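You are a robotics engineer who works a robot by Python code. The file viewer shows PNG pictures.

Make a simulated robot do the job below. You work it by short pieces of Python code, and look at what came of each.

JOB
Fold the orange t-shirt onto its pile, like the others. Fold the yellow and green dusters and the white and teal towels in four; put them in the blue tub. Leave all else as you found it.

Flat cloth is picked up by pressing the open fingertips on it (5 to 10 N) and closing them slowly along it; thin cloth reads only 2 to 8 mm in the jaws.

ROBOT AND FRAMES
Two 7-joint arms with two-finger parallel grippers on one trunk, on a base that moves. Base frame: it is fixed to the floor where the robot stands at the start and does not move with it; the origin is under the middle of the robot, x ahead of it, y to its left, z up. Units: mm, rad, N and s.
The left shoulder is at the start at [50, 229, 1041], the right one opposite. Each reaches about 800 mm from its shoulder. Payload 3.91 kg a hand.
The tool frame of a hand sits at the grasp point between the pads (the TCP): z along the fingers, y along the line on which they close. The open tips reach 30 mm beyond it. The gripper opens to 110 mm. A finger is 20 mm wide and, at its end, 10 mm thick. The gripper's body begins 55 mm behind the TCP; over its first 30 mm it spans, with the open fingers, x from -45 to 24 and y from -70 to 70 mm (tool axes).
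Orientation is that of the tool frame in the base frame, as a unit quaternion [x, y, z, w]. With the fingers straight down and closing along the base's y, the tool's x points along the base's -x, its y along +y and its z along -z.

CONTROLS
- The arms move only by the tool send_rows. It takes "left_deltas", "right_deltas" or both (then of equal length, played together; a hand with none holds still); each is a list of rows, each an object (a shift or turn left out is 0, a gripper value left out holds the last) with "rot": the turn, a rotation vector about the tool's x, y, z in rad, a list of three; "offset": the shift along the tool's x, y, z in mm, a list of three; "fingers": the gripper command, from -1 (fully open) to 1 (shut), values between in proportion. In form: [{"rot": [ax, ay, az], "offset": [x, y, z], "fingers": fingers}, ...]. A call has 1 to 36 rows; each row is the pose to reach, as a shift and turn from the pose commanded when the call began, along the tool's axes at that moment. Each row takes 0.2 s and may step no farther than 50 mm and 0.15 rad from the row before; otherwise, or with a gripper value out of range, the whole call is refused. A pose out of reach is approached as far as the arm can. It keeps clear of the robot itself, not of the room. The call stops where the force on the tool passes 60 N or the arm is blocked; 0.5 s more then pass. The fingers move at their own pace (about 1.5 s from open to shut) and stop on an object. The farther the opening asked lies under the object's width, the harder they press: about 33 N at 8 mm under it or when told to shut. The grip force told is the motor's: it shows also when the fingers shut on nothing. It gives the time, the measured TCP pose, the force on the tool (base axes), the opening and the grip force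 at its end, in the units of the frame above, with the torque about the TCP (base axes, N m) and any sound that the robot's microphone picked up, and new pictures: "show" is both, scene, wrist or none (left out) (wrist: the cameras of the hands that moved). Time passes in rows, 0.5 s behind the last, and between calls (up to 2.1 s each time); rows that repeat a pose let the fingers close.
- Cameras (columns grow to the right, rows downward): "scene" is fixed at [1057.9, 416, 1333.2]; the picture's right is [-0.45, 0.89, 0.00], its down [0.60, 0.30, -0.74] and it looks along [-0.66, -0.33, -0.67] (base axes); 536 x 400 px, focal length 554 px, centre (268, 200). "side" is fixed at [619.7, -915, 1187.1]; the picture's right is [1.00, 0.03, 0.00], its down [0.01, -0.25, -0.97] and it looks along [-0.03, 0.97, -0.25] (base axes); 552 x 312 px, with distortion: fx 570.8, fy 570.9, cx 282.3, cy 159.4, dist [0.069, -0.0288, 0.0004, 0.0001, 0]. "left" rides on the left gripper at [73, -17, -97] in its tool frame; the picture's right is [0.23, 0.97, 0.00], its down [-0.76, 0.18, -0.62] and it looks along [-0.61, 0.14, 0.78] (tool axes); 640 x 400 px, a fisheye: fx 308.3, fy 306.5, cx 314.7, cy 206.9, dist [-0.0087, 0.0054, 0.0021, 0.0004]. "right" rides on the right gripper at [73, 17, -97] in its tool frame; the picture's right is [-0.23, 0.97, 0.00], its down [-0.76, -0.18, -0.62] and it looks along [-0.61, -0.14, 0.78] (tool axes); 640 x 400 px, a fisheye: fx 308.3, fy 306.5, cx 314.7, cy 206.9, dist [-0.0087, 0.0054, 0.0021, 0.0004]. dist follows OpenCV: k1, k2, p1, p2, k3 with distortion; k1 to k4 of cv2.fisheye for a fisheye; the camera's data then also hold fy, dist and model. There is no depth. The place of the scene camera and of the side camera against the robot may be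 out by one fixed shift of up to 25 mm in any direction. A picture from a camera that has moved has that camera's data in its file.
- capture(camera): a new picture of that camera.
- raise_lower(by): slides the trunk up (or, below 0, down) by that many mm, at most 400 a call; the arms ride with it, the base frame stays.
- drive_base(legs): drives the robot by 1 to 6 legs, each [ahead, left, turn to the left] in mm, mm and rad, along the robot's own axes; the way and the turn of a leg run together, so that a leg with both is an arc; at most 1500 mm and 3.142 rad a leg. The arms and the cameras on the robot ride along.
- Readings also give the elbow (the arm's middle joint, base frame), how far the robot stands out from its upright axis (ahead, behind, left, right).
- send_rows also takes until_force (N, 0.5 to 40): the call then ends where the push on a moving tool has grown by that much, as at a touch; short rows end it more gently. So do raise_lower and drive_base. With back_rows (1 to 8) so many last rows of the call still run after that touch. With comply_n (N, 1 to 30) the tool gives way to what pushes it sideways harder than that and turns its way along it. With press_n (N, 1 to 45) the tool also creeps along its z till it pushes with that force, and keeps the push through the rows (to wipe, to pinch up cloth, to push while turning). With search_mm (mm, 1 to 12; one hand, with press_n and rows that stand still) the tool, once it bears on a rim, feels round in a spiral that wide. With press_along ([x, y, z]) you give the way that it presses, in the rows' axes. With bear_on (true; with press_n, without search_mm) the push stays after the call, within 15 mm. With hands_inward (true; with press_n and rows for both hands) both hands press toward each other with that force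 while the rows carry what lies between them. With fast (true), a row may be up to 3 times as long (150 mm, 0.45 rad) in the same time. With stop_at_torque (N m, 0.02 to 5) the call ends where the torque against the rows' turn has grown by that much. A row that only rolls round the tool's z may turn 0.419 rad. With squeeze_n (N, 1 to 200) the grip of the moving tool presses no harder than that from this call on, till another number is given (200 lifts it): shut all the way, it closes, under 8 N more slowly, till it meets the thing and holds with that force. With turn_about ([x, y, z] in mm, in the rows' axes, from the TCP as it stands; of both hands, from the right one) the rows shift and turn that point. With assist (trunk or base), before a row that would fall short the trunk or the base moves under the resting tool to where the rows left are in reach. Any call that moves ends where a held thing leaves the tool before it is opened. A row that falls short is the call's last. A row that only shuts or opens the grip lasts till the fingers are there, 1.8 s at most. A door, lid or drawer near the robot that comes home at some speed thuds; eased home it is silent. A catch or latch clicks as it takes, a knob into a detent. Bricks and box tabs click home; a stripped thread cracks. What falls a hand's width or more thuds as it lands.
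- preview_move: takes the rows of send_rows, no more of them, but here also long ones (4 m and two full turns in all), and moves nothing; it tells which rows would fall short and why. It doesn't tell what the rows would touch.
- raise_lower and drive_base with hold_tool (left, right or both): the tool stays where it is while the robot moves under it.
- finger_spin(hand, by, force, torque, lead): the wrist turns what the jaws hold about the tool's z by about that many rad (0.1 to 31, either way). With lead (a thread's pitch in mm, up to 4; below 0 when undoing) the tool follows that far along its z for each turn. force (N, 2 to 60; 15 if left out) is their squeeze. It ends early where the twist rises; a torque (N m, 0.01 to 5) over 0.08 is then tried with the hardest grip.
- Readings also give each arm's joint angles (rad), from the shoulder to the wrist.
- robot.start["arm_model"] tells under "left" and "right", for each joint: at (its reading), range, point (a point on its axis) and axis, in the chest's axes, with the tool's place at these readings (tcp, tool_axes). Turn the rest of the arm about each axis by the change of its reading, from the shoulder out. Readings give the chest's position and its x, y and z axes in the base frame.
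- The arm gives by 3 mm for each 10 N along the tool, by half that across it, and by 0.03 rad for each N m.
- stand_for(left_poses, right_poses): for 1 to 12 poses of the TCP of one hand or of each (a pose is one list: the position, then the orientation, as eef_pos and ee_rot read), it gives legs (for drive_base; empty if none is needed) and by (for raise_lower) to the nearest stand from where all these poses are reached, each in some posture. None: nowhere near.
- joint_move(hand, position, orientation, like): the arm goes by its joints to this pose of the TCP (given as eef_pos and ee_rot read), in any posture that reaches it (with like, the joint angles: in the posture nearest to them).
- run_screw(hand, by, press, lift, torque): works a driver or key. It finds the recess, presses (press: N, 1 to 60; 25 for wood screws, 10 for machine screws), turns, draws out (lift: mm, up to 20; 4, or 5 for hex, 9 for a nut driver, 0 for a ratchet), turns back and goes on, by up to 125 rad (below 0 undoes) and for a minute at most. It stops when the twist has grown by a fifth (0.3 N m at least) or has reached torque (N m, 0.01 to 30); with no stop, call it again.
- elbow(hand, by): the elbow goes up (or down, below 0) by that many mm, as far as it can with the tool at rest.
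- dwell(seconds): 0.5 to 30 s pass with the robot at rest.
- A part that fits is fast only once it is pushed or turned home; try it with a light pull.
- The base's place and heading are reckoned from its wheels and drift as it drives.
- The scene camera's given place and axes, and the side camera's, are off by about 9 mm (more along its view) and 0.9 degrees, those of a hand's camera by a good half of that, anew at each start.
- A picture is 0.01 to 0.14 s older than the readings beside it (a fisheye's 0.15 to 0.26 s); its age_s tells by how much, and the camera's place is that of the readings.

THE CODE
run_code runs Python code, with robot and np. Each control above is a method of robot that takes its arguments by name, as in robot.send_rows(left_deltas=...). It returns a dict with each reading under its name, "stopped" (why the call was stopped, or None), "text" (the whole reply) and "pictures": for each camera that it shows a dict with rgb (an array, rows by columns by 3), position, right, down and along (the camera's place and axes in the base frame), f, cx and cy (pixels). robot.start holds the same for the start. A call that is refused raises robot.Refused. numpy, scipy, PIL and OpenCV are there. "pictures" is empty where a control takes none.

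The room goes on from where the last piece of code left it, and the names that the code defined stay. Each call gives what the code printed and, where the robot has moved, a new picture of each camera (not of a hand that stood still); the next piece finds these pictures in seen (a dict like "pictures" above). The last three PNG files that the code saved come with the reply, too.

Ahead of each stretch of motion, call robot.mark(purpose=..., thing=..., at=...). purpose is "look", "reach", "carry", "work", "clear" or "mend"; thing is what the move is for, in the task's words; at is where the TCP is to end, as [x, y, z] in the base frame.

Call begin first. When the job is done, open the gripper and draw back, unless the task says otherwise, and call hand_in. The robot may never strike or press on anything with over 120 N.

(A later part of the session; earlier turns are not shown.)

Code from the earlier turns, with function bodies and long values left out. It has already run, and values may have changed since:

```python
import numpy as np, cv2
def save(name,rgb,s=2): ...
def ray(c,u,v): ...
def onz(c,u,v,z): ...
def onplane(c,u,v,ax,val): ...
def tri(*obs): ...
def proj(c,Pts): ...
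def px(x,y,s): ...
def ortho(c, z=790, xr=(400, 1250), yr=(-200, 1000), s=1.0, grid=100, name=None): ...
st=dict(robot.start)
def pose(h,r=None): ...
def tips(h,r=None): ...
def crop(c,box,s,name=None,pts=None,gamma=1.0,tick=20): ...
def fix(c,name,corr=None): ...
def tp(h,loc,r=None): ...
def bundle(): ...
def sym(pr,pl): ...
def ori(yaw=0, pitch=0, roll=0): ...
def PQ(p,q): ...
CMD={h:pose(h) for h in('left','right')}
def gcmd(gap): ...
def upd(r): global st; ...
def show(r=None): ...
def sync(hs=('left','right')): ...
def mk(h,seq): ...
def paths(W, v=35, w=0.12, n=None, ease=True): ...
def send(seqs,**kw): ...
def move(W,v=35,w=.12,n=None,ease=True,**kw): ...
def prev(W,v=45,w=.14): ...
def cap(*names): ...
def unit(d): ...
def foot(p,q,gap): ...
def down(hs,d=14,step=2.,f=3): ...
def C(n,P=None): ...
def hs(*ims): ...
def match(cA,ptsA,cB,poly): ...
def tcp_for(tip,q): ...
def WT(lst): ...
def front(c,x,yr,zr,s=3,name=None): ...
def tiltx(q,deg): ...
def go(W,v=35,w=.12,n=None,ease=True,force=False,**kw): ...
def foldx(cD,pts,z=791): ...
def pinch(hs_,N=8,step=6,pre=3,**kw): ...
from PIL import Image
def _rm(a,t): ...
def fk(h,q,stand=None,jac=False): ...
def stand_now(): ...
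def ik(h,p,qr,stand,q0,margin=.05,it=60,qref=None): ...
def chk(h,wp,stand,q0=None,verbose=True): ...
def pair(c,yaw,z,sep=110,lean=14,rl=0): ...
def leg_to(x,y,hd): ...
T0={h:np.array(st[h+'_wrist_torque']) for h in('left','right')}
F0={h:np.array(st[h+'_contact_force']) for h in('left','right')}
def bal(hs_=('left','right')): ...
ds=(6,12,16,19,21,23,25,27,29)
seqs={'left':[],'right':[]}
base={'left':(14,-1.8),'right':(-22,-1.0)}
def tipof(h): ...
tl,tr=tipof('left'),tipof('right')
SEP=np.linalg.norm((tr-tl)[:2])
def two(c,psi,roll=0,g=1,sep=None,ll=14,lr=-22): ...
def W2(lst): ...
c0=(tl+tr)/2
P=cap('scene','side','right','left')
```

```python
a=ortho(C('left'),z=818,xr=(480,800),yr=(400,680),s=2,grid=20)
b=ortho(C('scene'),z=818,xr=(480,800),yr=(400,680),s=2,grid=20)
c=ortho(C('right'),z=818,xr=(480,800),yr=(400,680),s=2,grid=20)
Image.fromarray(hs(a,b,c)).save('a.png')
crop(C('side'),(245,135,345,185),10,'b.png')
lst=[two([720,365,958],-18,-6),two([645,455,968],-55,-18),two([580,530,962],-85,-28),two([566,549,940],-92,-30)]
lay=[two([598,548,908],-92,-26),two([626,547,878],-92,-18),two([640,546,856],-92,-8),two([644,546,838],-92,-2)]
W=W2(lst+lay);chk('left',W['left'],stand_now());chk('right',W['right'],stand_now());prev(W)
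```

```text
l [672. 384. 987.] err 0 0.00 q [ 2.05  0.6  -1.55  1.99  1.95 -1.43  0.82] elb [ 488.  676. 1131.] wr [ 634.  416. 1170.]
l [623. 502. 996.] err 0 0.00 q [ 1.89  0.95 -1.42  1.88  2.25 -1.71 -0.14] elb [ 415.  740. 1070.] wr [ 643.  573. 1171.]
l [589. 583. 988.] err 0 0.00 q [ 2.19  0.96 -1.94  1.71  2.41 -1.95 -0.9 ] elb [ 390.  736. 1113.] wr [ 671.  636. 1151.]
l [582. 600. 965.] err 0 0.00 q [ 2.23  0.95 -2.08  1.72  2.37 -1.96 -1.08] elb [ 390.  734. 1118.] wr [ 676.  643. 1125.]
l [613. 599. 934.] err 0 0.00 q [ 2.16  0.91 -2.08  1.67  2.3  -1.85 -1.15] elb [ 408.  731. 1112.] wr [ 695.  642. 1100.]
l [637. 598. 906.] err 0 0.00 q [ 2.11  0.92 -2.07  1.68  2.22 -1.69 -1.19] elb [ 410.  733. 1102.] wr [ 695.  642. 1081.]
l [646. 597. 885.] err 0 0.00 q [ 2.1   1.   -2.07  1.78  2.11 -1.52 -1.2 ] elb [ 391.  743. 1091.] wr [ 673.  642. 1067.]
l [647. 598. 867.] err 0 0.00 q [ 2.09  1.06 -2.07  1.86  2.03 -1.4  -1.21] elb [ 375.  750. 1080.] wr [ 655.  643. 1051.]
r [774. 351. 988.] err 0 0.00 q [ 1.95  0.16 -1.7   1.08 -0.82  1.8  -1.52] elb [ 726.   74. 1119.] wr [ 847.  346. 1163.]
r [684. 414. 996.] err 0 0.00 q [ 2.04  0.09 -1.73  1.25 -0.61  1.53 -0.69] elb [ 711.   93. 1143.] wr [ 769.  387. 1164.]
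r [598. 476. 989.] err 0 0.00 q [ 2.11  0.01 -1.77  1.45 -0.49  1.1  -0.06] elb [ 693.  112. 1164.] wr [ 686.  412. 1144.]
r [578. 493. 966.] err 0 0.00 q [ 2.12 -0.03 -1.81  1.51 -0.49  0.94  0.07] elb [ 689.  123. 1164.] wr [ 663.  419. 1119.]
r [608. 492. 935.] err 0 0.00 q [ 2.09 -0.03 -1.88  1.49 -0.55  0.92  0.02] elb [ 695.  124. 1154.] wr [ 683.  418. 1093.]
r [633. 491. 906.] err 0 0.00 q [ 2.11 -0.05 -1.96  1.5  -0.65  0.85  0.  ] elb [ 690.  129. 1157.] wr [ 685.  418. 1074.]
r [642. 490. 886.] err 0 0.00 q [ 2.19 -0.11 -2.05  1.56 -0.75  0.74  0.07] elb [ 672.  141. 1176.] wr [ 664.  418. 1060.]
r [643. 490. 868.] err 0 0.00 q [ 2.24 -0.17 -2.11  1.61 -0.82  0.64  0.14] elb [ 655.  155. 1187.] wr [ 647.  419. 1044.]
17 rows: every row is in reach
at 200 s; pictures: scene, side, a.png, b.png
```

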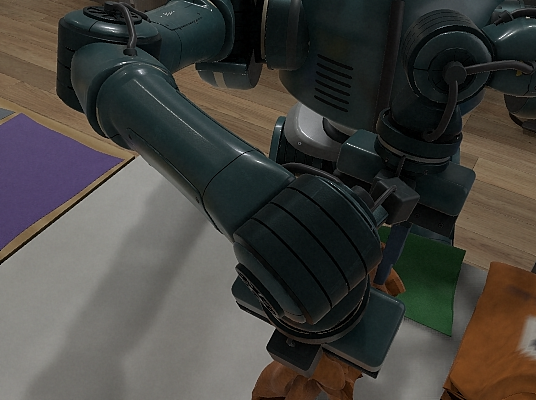

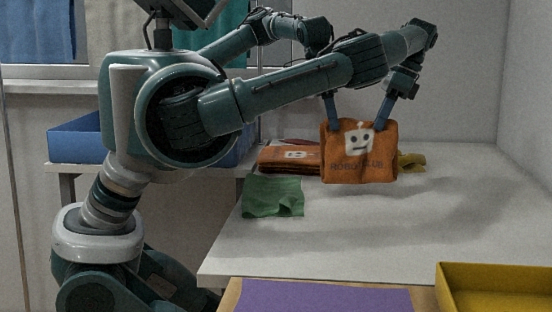

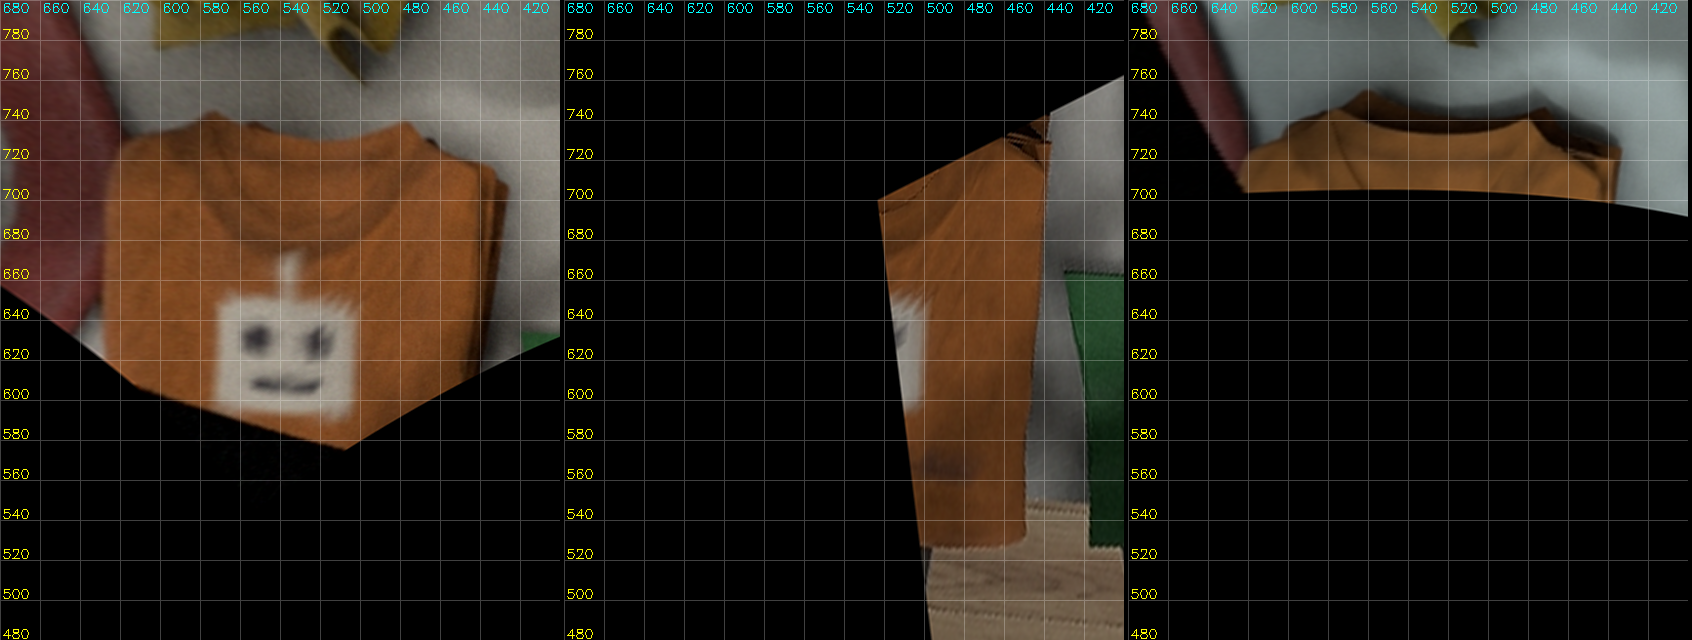

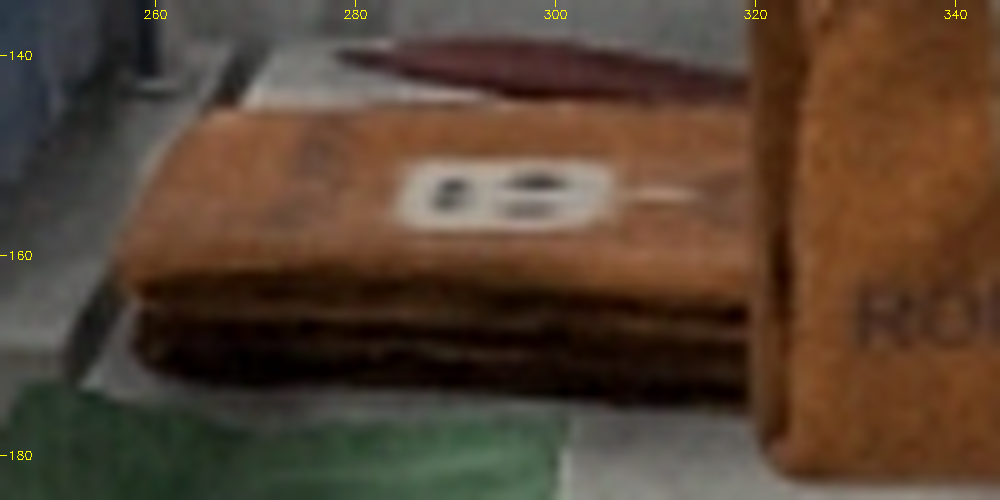

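```python
robot.mark(purpose='carry',thing='orange t-shirt',at=[585,600,975])
lst=[two([720,365,958],-18,-6,ll=13),two([648,455,968],-55,-16,ll=12),two([588,530,964],-85,-26,ll=10),two([572,552,948],-93,-28,ll=10)]
r=go(W2(lst),v=28,w=.11);show()
P=cap('scene','side','right','left')
crop(C('side',P),(230,70,370,205),7,'c.png')
```

```text
t 203.5 stopped: None
left [589.2 602.8 971.3] F [-0.4, -1.1, -0.3] gap 12.5 gf 30.5 elb [ 398.  733. 1112.] q [ 2.17  0.94 -1.97  1.71  2.29 -2.01 -1.08]
right [583.5 496.2 971.9] F [0.3, 0.0, 1.1] gap 8.6 gf 27.6 elb [ 680.  124. 1176.] q [ 2.17 -0.04 -1.84  1.5  -0.46  0.93  0.06]
at 204 s; pictures: scene, right, left, side, c.png
```

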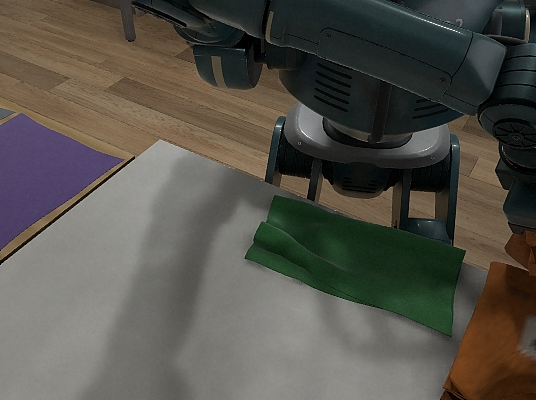

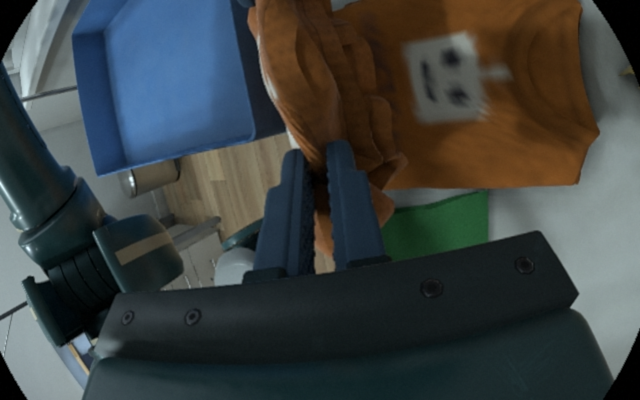

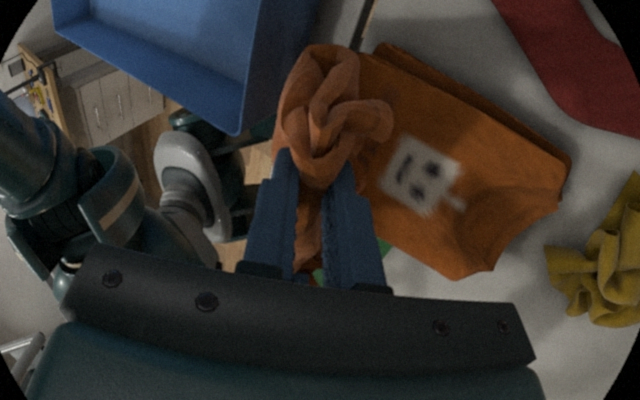

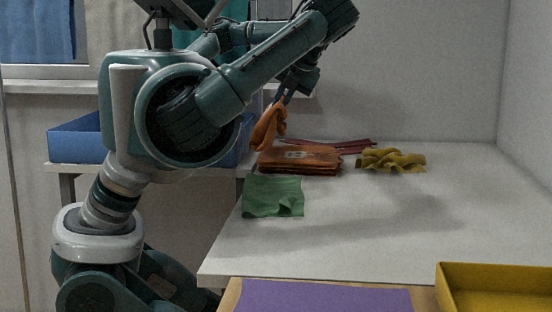

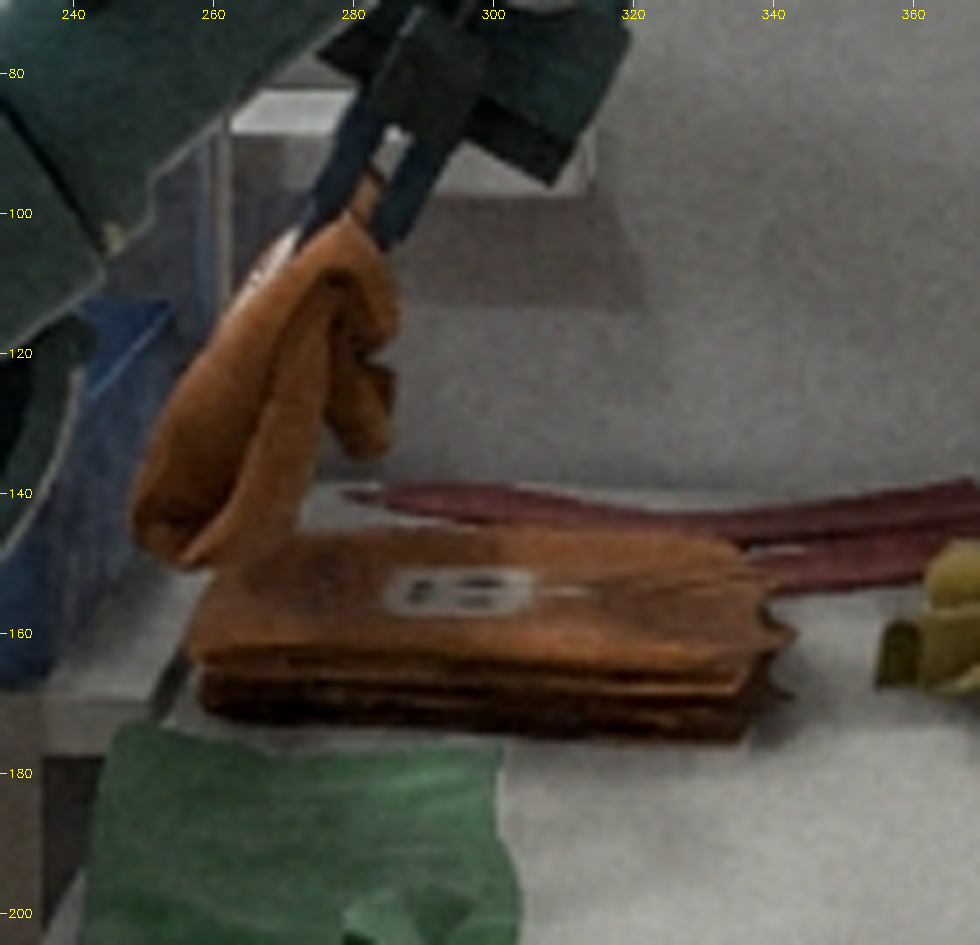

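```python
robot.mark(purpose='carry',thing='orange t-shirt',at=[637,598,868])
lay=[two([596,551,924],-93,-25,ll=11),two([618,550,900],-93,-13,ll=12),two([632,549,880],-93,2,ll=13),two([637,549,860],-93,9,ll=14),two([637,549,840],-93,4,ll=14)]
r=go(W2(lay),v=13,w=.07);show()
P=cap('scene','side','right','left')
crop(C('side',P),(230,100,370,195),7,'c.png')
```

```text
t 206.8 stopped: None
left [638.1 600.9 871.3] F [-0.6, -1.6, 10.9] gap 12.2 gf 29.5 elb [ 349.  759. 1058.] q [ 2.    1.17 -1.94  1.94  1.95 -1.39 -1.22]
right [633.9 493.5 871.2] F [-0.3, -0.5, 10.3] gap 8.0 gf 25.0 elb [ 623.  170. 1208.] q [ 2.35 -0.25 -2.15  1.65 -0.87  0.58  0.26]
at 207 s; pictures: scene, right, left, side, c.png
```

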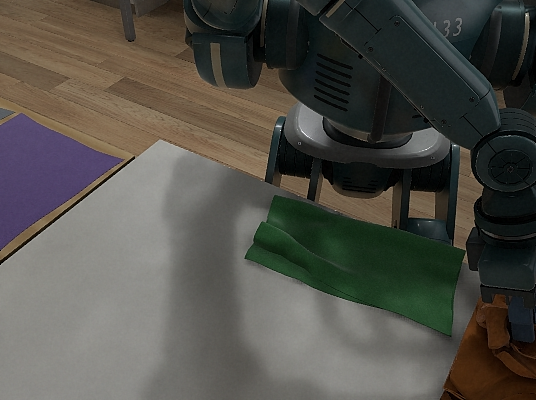

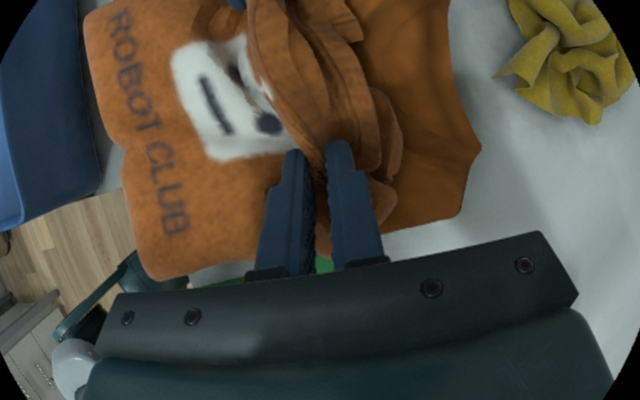

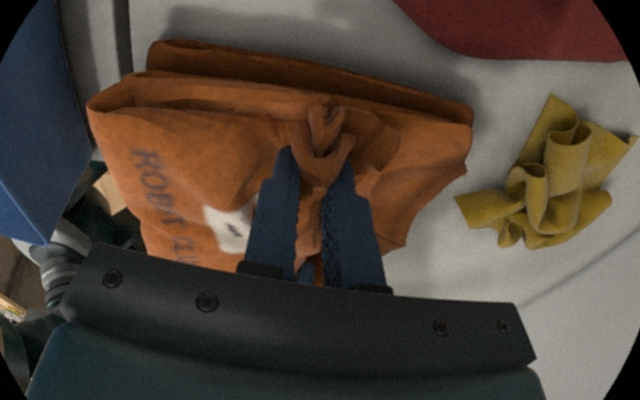

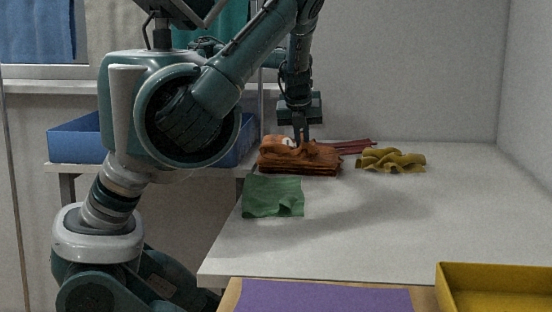

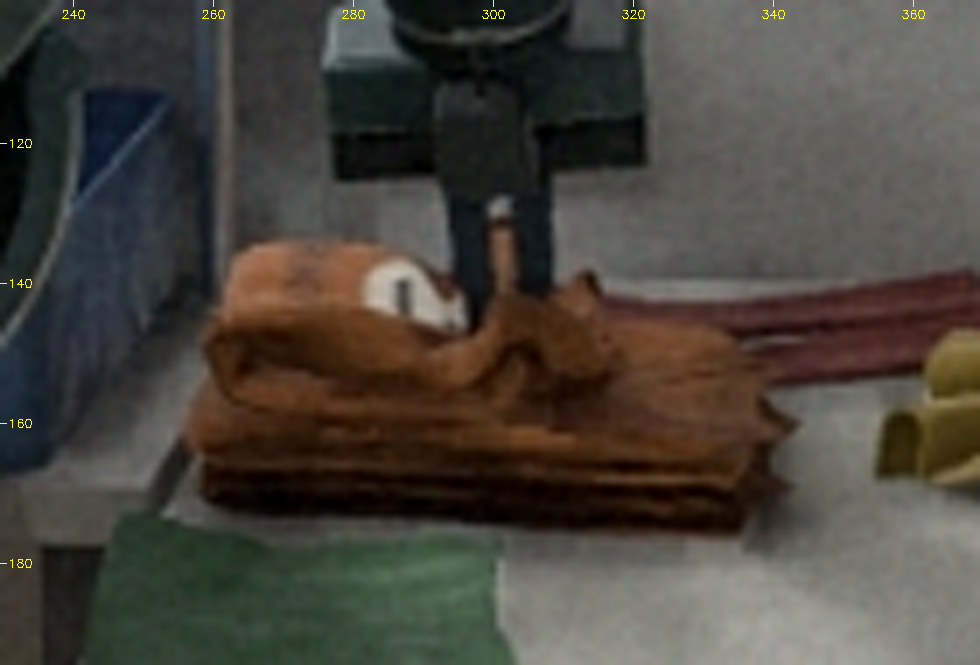

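```python
crop(C('right'),(220,0,500,280),3.5,'a.png',gamma=.7)
crop(C('left'),(220,40,500,290),4,'b.png',gamma=.7)
crop(C('scene'),(430,240,536,400),6,'c.png',gamma=.6)
print(tipof('left'),tipof('right'))
```

```text
[639.6528568  593.39753384 842.29479982] [636.48371052 504.80999025 843.53398185]
at 207 s; pictures: a.png, b.png, c.png
```

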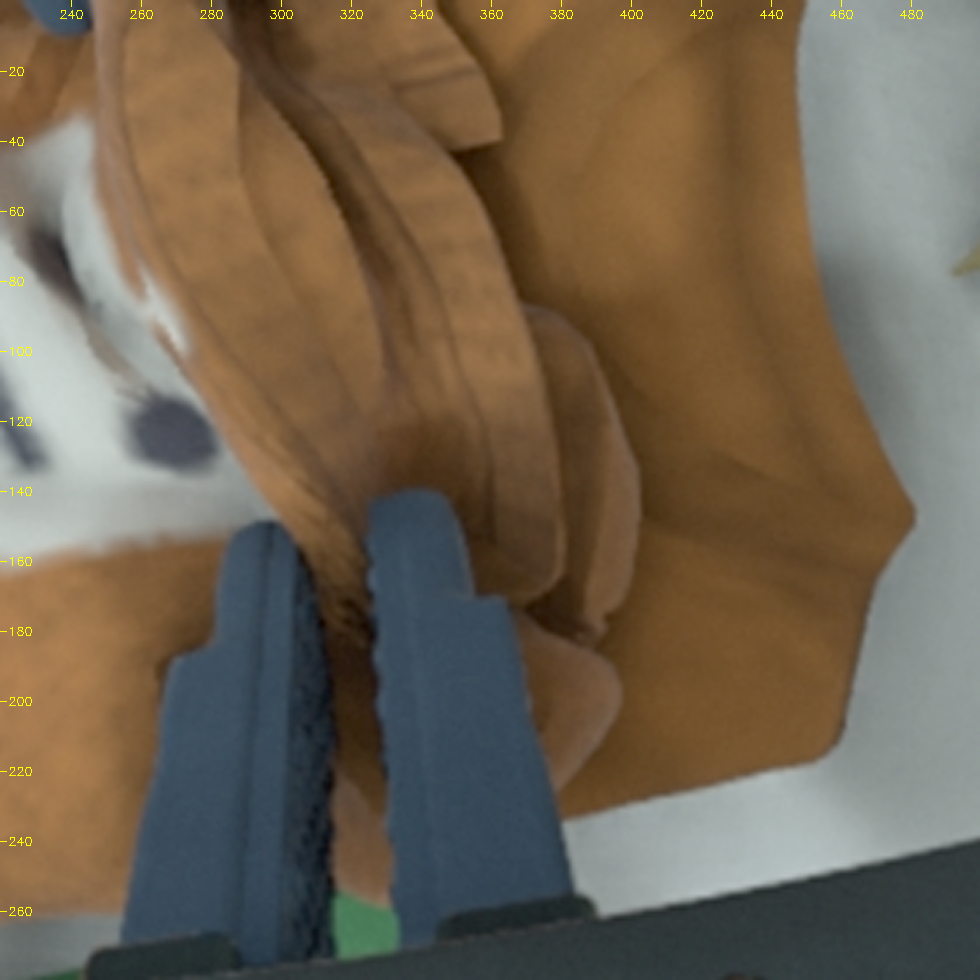

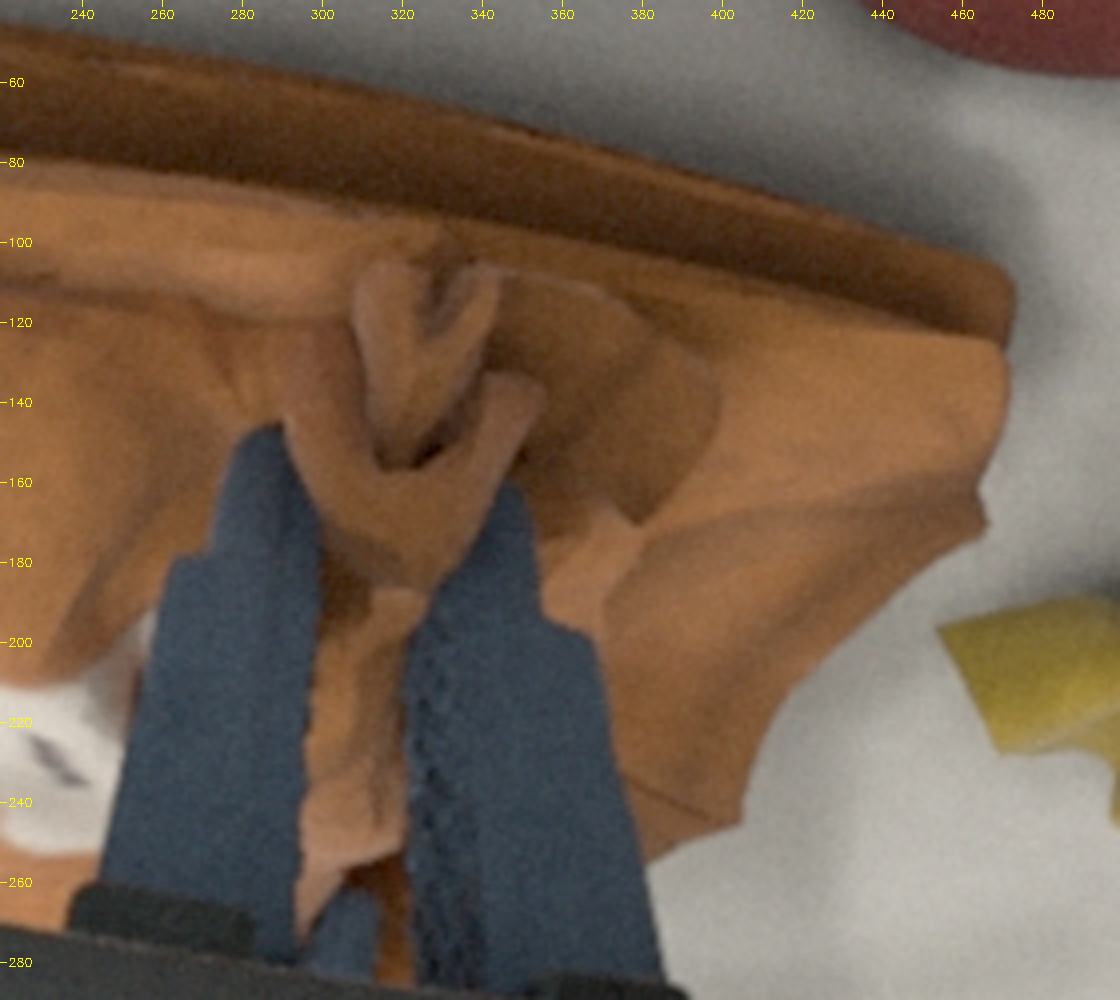

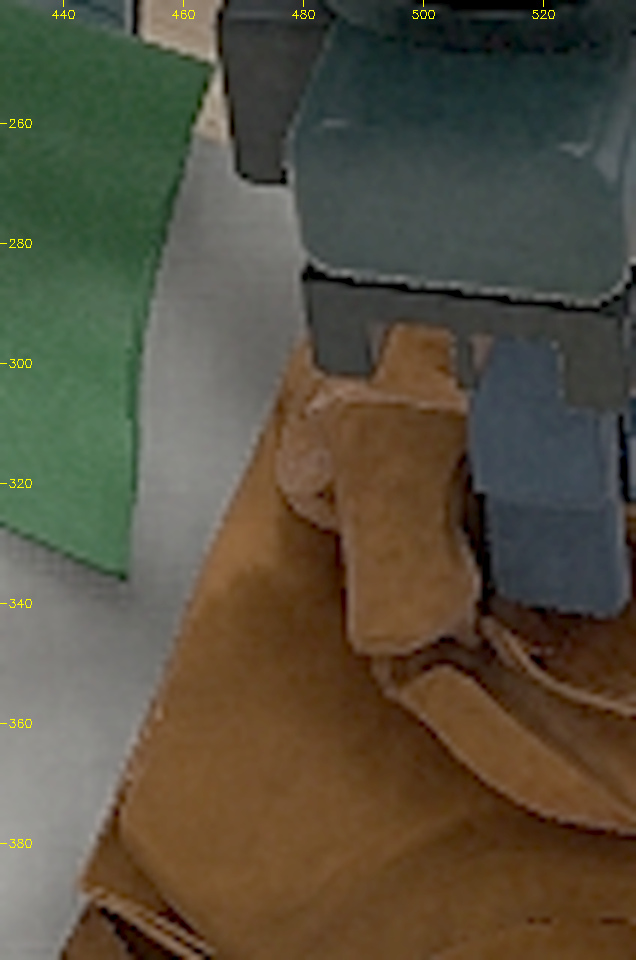

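```python
for rl in (25,35):
    lay=[two([640,549,865],-93,8),two([655,548,892],-93,rl),two([645,548,868],-93,rl),two([630,549,850],-93,rl-12)]
    W=W2(lay);print(rl);chk('left',W['left'],stand_now());chk('right',W['right'],stand_now());prev(W)
```

```text
25
l [639. 601. 894.] err 0 0.00 q [ 2.05  1.2  -1.91  1.97  1.94 -1.39 -1.21] elb [ 337.  759. 1060.] wr [ 615.  648. 1076.]
l [645. 600. 918.] err 0 0.00 q [ 2.08  1.35 -1.86  2.11  1.84 -1.2  -1.23] elb [ 294.  763. 1044.] wr [ 570.  650. 1085.]
l [635. 600. 894.] err 0 0.00 q [ 2.05  1.4  -1.89  2.16  1.79 -1.16 -1.24] elb [ 283.  763. 1034.] wr [ 560.  650. 1061.]
l [626. 601. 878.] err 0 0.00 q [ 2.03  1.3  -1.92  2.08  1.87 -1.3  -1.21] elb [ 309.  763. 1045.] wr [ 587.  649. 1058.]
r [633. 494. 895.] err 0 0.00 q [ 2.43 -0.26 -2.12  1.65 -0.87  0.62  0.28] elb [ 605.  166. 1224.] wr [ 605.  424. 1069.]
r [640. 493. 919.] err 0 0.00 q [ 2.62 -0.35 -2.12  1.7  -1.09  0.64  0.49] elb [ 550.  178. 1249.] wr [ 562.  426. 1079.]
r [630. 493. 895.] err 0 0.00 q [ 2.53 -0.35 -2.08  1.73 -1.28  0.69  0.66] elb [ 570.  185. 1234.] wr [ 552.  426. 1055.]
r [621. 494. 879.] err 0 0.00 q [ 2.38 -0.27 -2.06  1.7  -1.18  0.67  0.54] elb [ 613.  174. 1213.] wr [ 577.  425. 1051.]
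6 rows: every row is in reach
35
l [639. 601. 894.] err 0 0.00 q [ 2.05  1.2  -1.91  1.97  1.94 -1.39 -1.21] elb [ 337.  759. 1060.] wr [ 615.  648. 1076.]
l [641. 600. 916.] err 0 0.00 q [ 2.07  1.47 -1.87  2.21  1.74 -1.05 -1.26] elb [ 261.  762. 1025.] wr [ 538.  652. 1067.]
l [631. 600. 892.] err 0 0.00 q [ 2.03  1.52 -1.9   2.26  1.69 -1.   -1.27] elb [ 248.  760. 1016.] wr [ 528.  652. 1043.]
l [621. 601. 877.] err 0 0.00 q [ 2.03  1.43 -1.91  2.19  1.77 -1.17 -1.24] elb [ 273.  763. 1028.] wr [ 552.  651. 1047.]
r [633. 494. 895.] err 0 0.00 q [ 2.43 -0.26 -2.12  1.65 -0.87  0.62  0.28] elb [ 605.  166. 1224.] wr [ 605.  424. 1069.]
r [636. 493. 917.] err 0 0.00 q [ 2.53 -0.35 -2.02  1.74 -1.47  0.85  0.75] elb [ 568.  185. 1235.] wr [ 531.  428. 1061.]
r [626. 493. 893.] err 0 0.00 q [ 2.4  -0.35 -1.97  1.76 -1.62  0.96  0.84] elb [ 595.  194. 1211.] wr [ 521.  428. 1037.]
r [616. 494. 878.] err 0 0.00 q [ 2.29 -0.28 -1.95  1.74 -1.53  0.89  0.76] elb [ 626.  182. 1194.] wr [ 544.  427. 1040.]
7 rows: every row is in reach
at 207 s; pictures: scene, side
```

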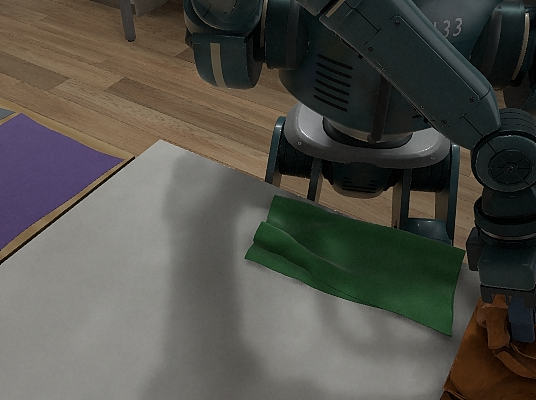

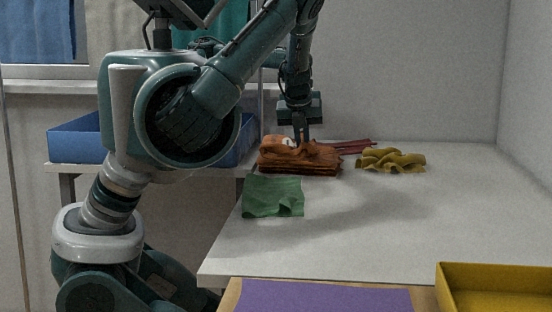

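```python
robot.mark(purpose='mend',thing='orange t-shirt',at=[640,600,918])
lay=[two([640,549,862],-93,6)]
r=go(W2(lay),v=14,w=.09)
r=robot.elbow(hand='left',by=90);upd(r);show()
lay=[two([650,548,892],-93,31)]
r=go(W2(lay),v=14,w=.09);show()
P=cap('scene','side','right','left')
crop(C('side',P),(230,100,370,195),7,'c.png',gamma=.8)
```

```text
t 209.5 stopped: None
left [640.7 602.2 887.9] F [0.4, -1.5, -0.5] gap 12.2 gf 29.4 elb [ 346.  732. 1143.] q [ 2.52  0.99 -2.56  1.94  2.2  -1.15 -1.37]
right [635.5 494.4 888.6] F [-0.3, 0.7, 0.8] gap 7.7 gf 24.6 elb [ 617.  165. 1217.] q [ 2.39 -0.24 -2.12  1.64 -0.86  0.62  0.25]
t 211.0 stopped: None
left [638.7 601.8 913.8] F [0.8, -1.8, -0.5] gap 11.8 gf 28.2 elb [ 269.  761. 1045.] q [ 2.39  1.41 -2.21  2.18  1.82 -1.07 -1.27]
right [634.5 494.  915.2] F [-0.6, 1.0, 0.4] gap 7.4 gf 23.3 elb [ 570.  182. 1237.] q [ 2.54 -0.34 -2.03  1.74 -1.38  0.8   0.7 ]
at 211 s; pictures: scene, right, left, side, c.png
```

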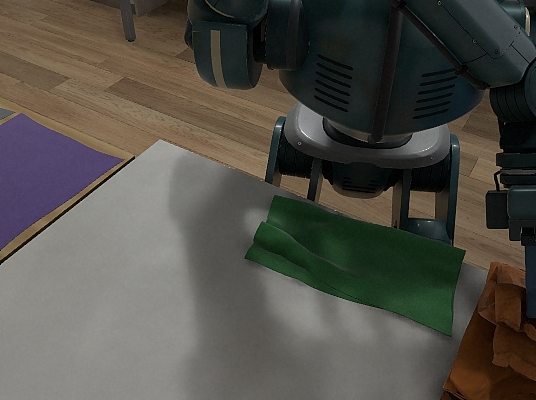

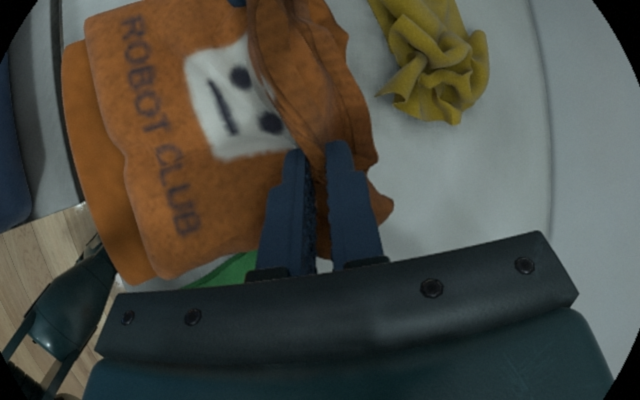

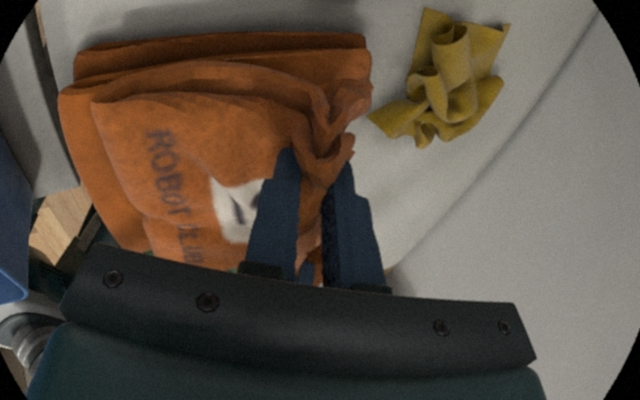

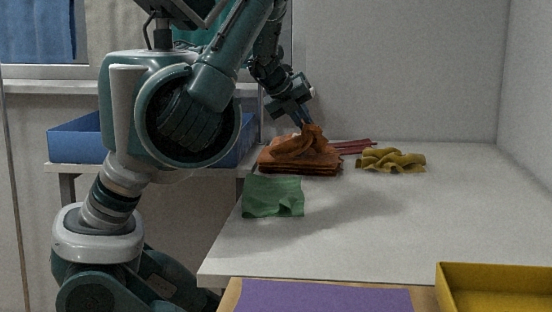

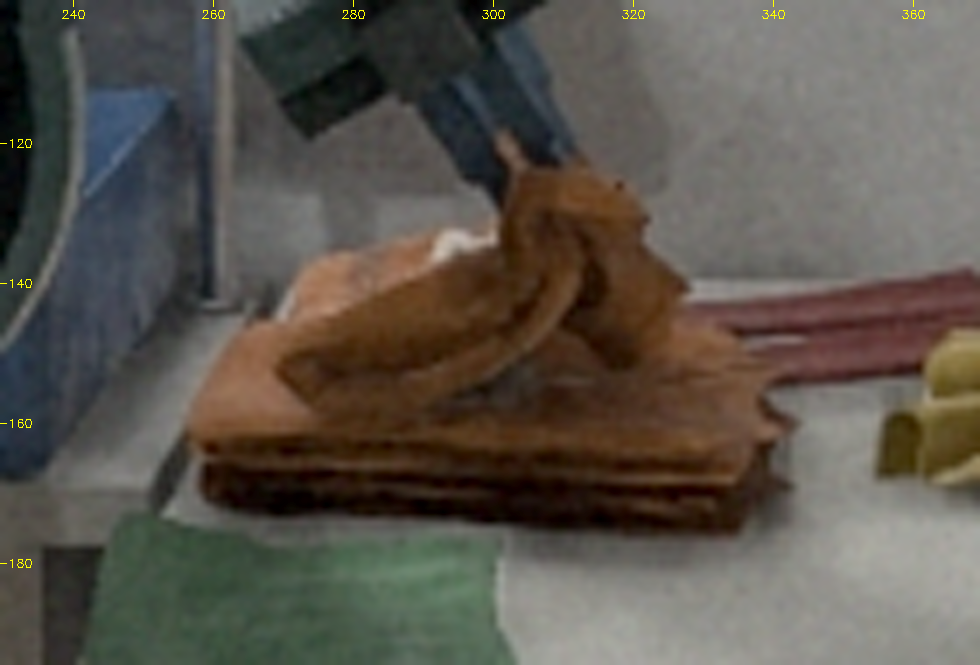

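```python
robot.mark(purpose='mend',thing='orange t-shirt',at=[622,600,874])
lay=[two([648,549,878],-93,31),two([638,549,863],-93,29),two([628,550,852],-93,21),two([626,550,846],-93,9)]
r=go(W2(lay),v=9,w=.06);show()
P=cap('scene','side','right','left')
crop(C('side',P),(230,100,370,195),7,'c.png',gamma=.8)
```

```text
!! short right [4.  0.2 3.5]
t 213.8 stopped: None
left [626.4 603.2 877.4] F [4.4, -1.1, 9.1] gap 11.8 gf 29.3 elb [ 318.  760. 1067.] q [ 2.21  1.25 -2.14  2.04  1.94 -1.28 -1.24]
right [622.7 494.9 879. ] F [3.6, -1.0, 12.2] gap 7.4 gf 24.0 elb [ 667.  159. 1168.] q [ 2.15 -0.16 -1.91  1.69 -1.38  0.87  0.59]
at 214 s; pictures: scene, right, left, side, c.png
```

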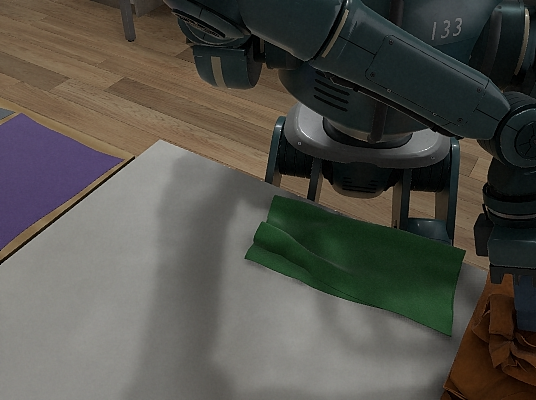

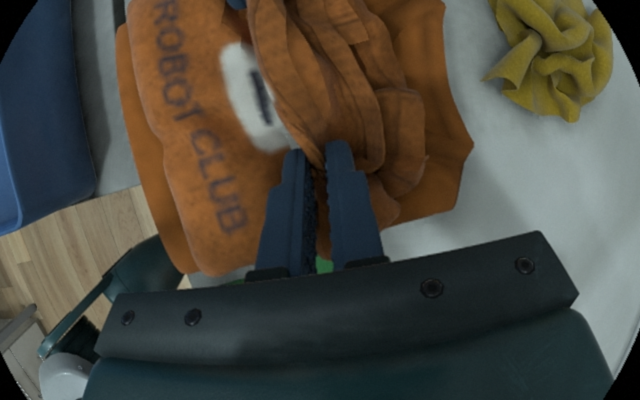

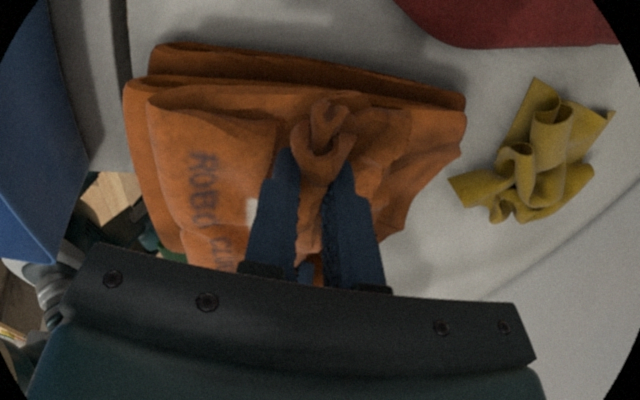

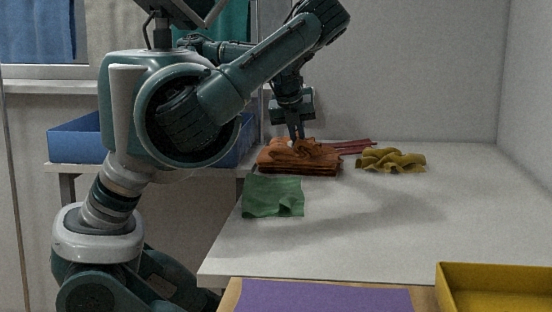

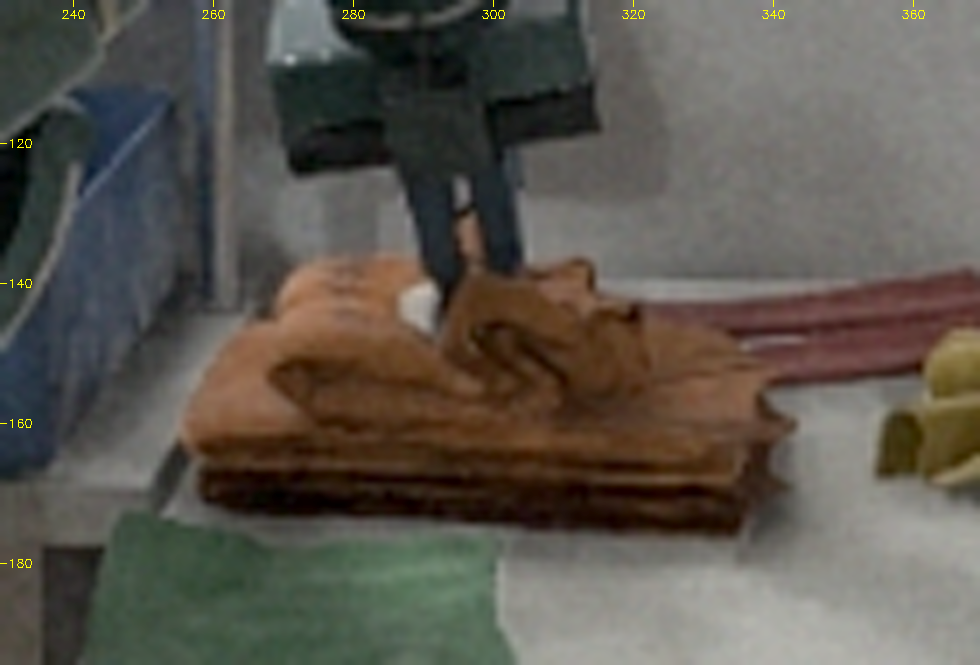

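```python
robot.mark(purpose='mend',thing='orange t-shirt',at=[712,597,880])
lay=[two([640,549,868],-93,9),two([680,548,884],-93,10),two([712,546,878],-93,14),two([714,546,852],-93,6)]
r=go(W2(lay),v=14,w=.07);show()
P=cap('scene','side','right','left')
crop(C('side',P),(240,100,380,195),7,'c.png',gamma=.8)
```

```text
t 216.3 stopped: None
left [715.2 597.8 879.1] F [1.6, -1.5, 2.2] gap 11.5 gf 27.5 elb [ 413.  734. 1095.] q [ 2.07  0.92 -2.08  1.68  2.06 -1.27 -1.32]
right [705.7 489.5 880.6] F [0.1, -0.2, 3.4] gap 6.4 gf 20.4 elb [ 704.  129. 1133.] q [ 2.01 -0.04 -1.91  1.52 -1.3   0.92  0.26]
at 216 s; pictures: scene, right, left, side, c.png
```

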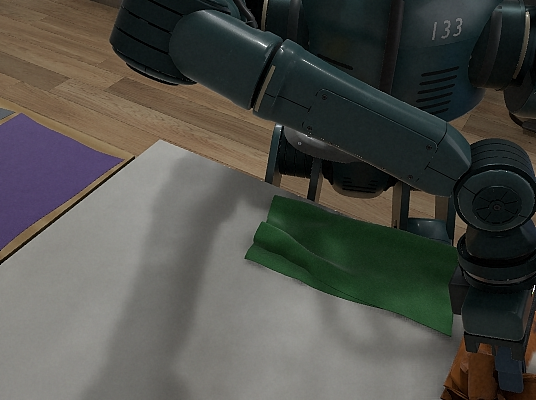

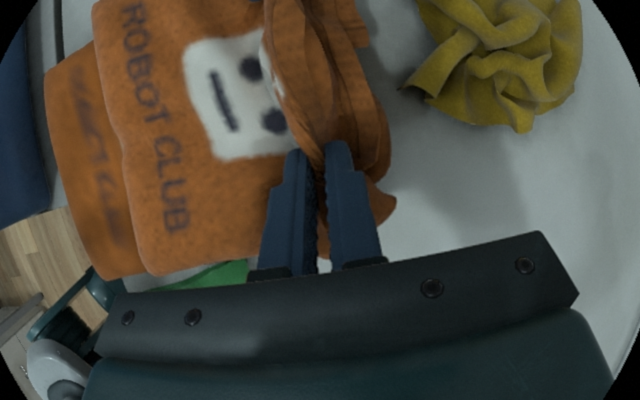

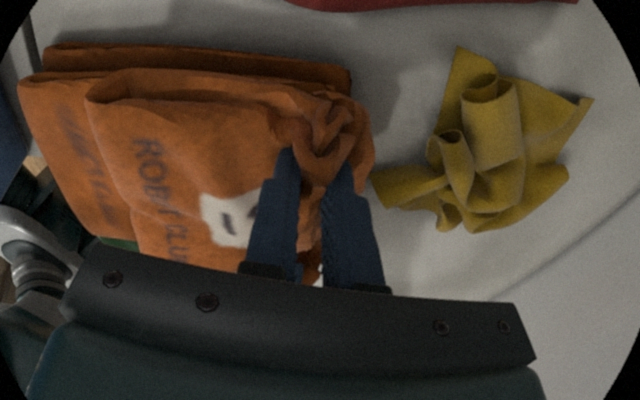

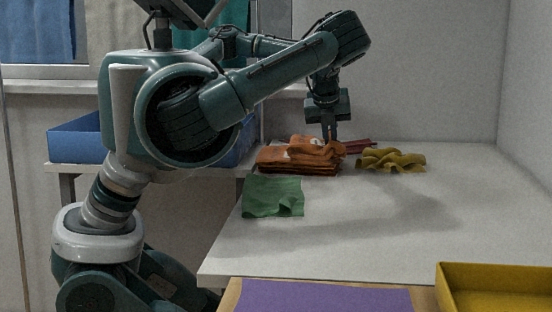

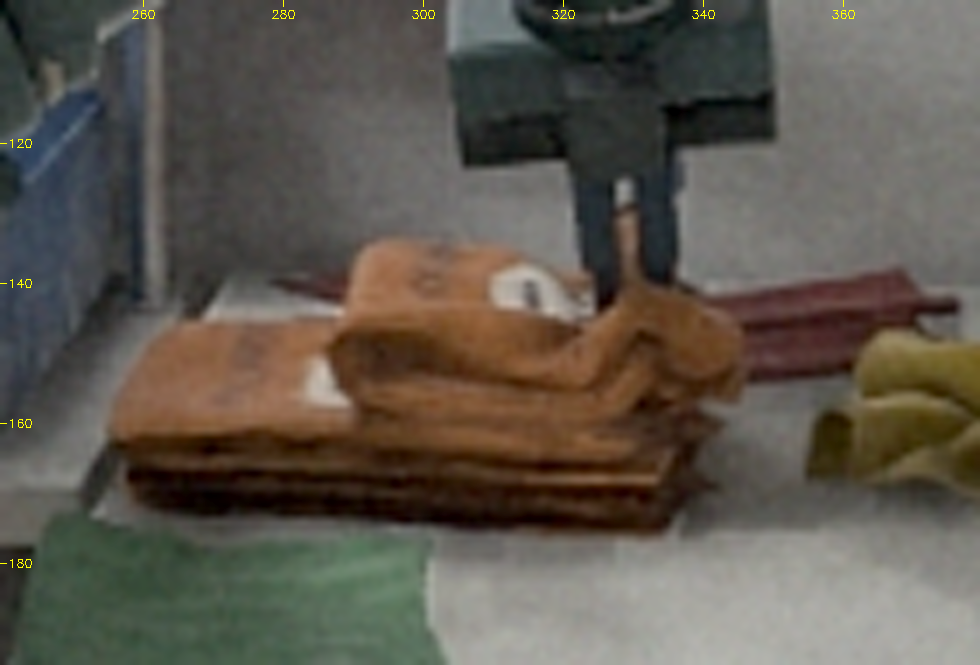

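```python
robot.mark(purpose='mend',thing='orange t-shirt',at=[732,596,880])
lay=[two([720,546,878],-93,10),two([734,545,892],-93,20),two([737,545,872],-93,20),two([730,545,850],-93,12)]
r=go(W2(lay),v=12,w=.07);show()
P=cap('scene','side','right','left')
crop(C('side',P),(240,100,380,195),7,'c.png',gamma=.8)
```

```text
t 218.9 stopped: None
left [728.2 597.5 877.6] F [1.5, -1.9, 3.7] gap 11.5 gf 28.6 elb [ 407.  738. 1089.] q [ 2.06  0.94 -2.07  1.7   2.03 -1.17 -1.33]
right [719.3 488.9 878.3] F [0.8, 0.3, 4.3] gap 6.4 gf 20.3 elb [ 696.  134. 1143.] q [ 2.06 -0.06 -1.96  1.53 -1.37  0.89  0.3 ]
at 219 s; pictures: scene, right, left, side, c.png
```

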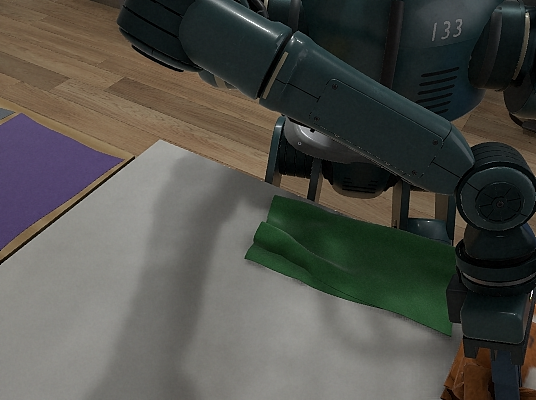

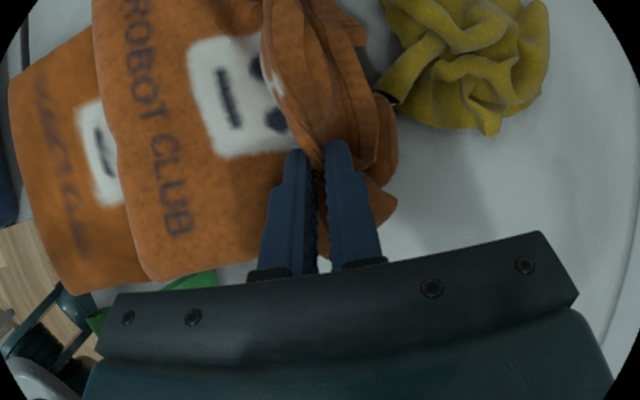

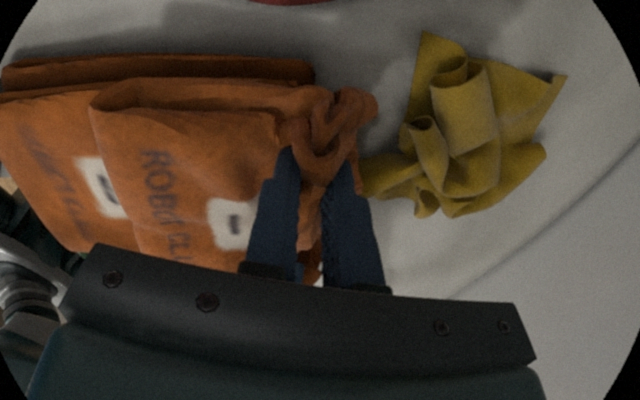

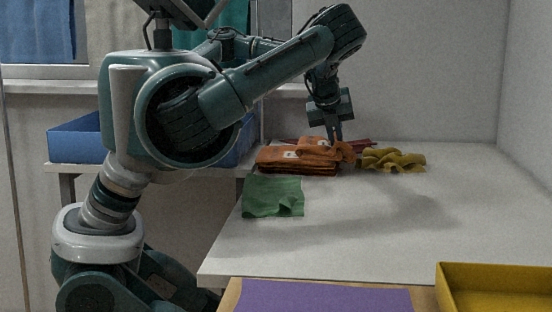

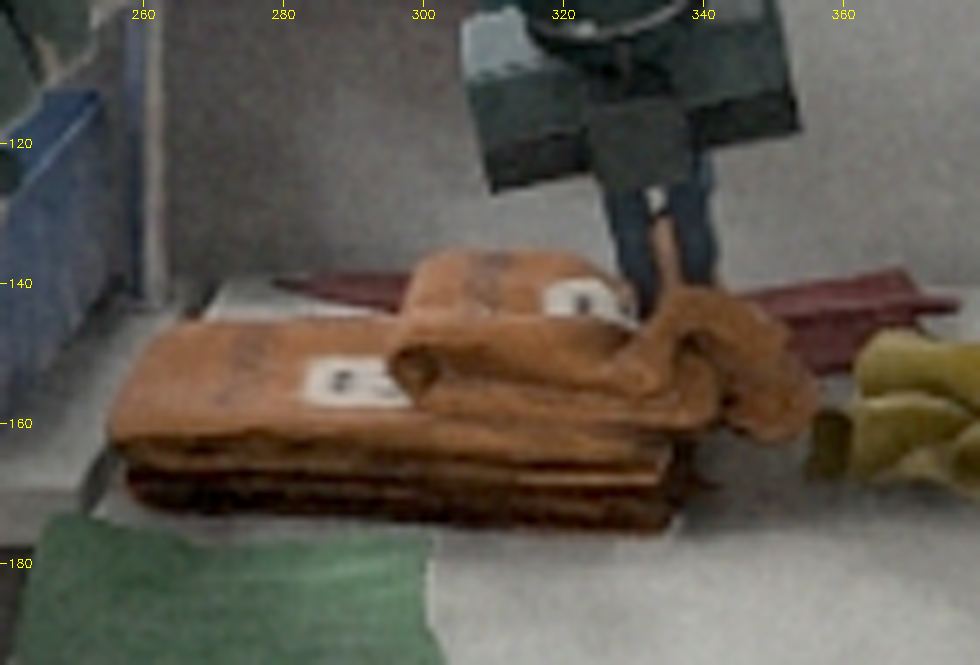

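```python
robot.mark(purpose='mend',thing='orange t-shirt',at=[612,600,905])
lay=[two([735,545,850],-93,12,g=gcmd(22)),two([746,545,852],-93,12,g=gcmd(46)),two([742,545,885],-93,12,g=gcmd(52))]
r=go(W2(lay),v=8,w=.07)
lay=[two([700,547,898],-93,12,g=gcmd(52)),two([632,549,885],-93,12,g=gcmd(52))]
r=go(W2(lay),v=25,w=.07);show()
P=cap('scene','side','right','left')
crop(C('side',P),(240,100,380,195),7,'c.png',gamma=.8)
```

```text
t 222.6 stopped: None
left [629.6 601.8 911.1] F [0.0, 0.2, -0.3] gap 50.2 gf 0.1 elb [ 315.  759. 1073.] q [ 2.26  1.24 -2.08  2.02  1.98 -1.34 -1.23]
right [620.2 492.1 911.1] F [0.1, -0.9, 0.5] gap 51.5 gf 0.0 elb [ 657.  151. 1187.] q [ 2.23 -0.15 -1.86  1.69 -1.33  0.92  0.55]
at 223 s; pictures: scene, right, left, side, c.png
```

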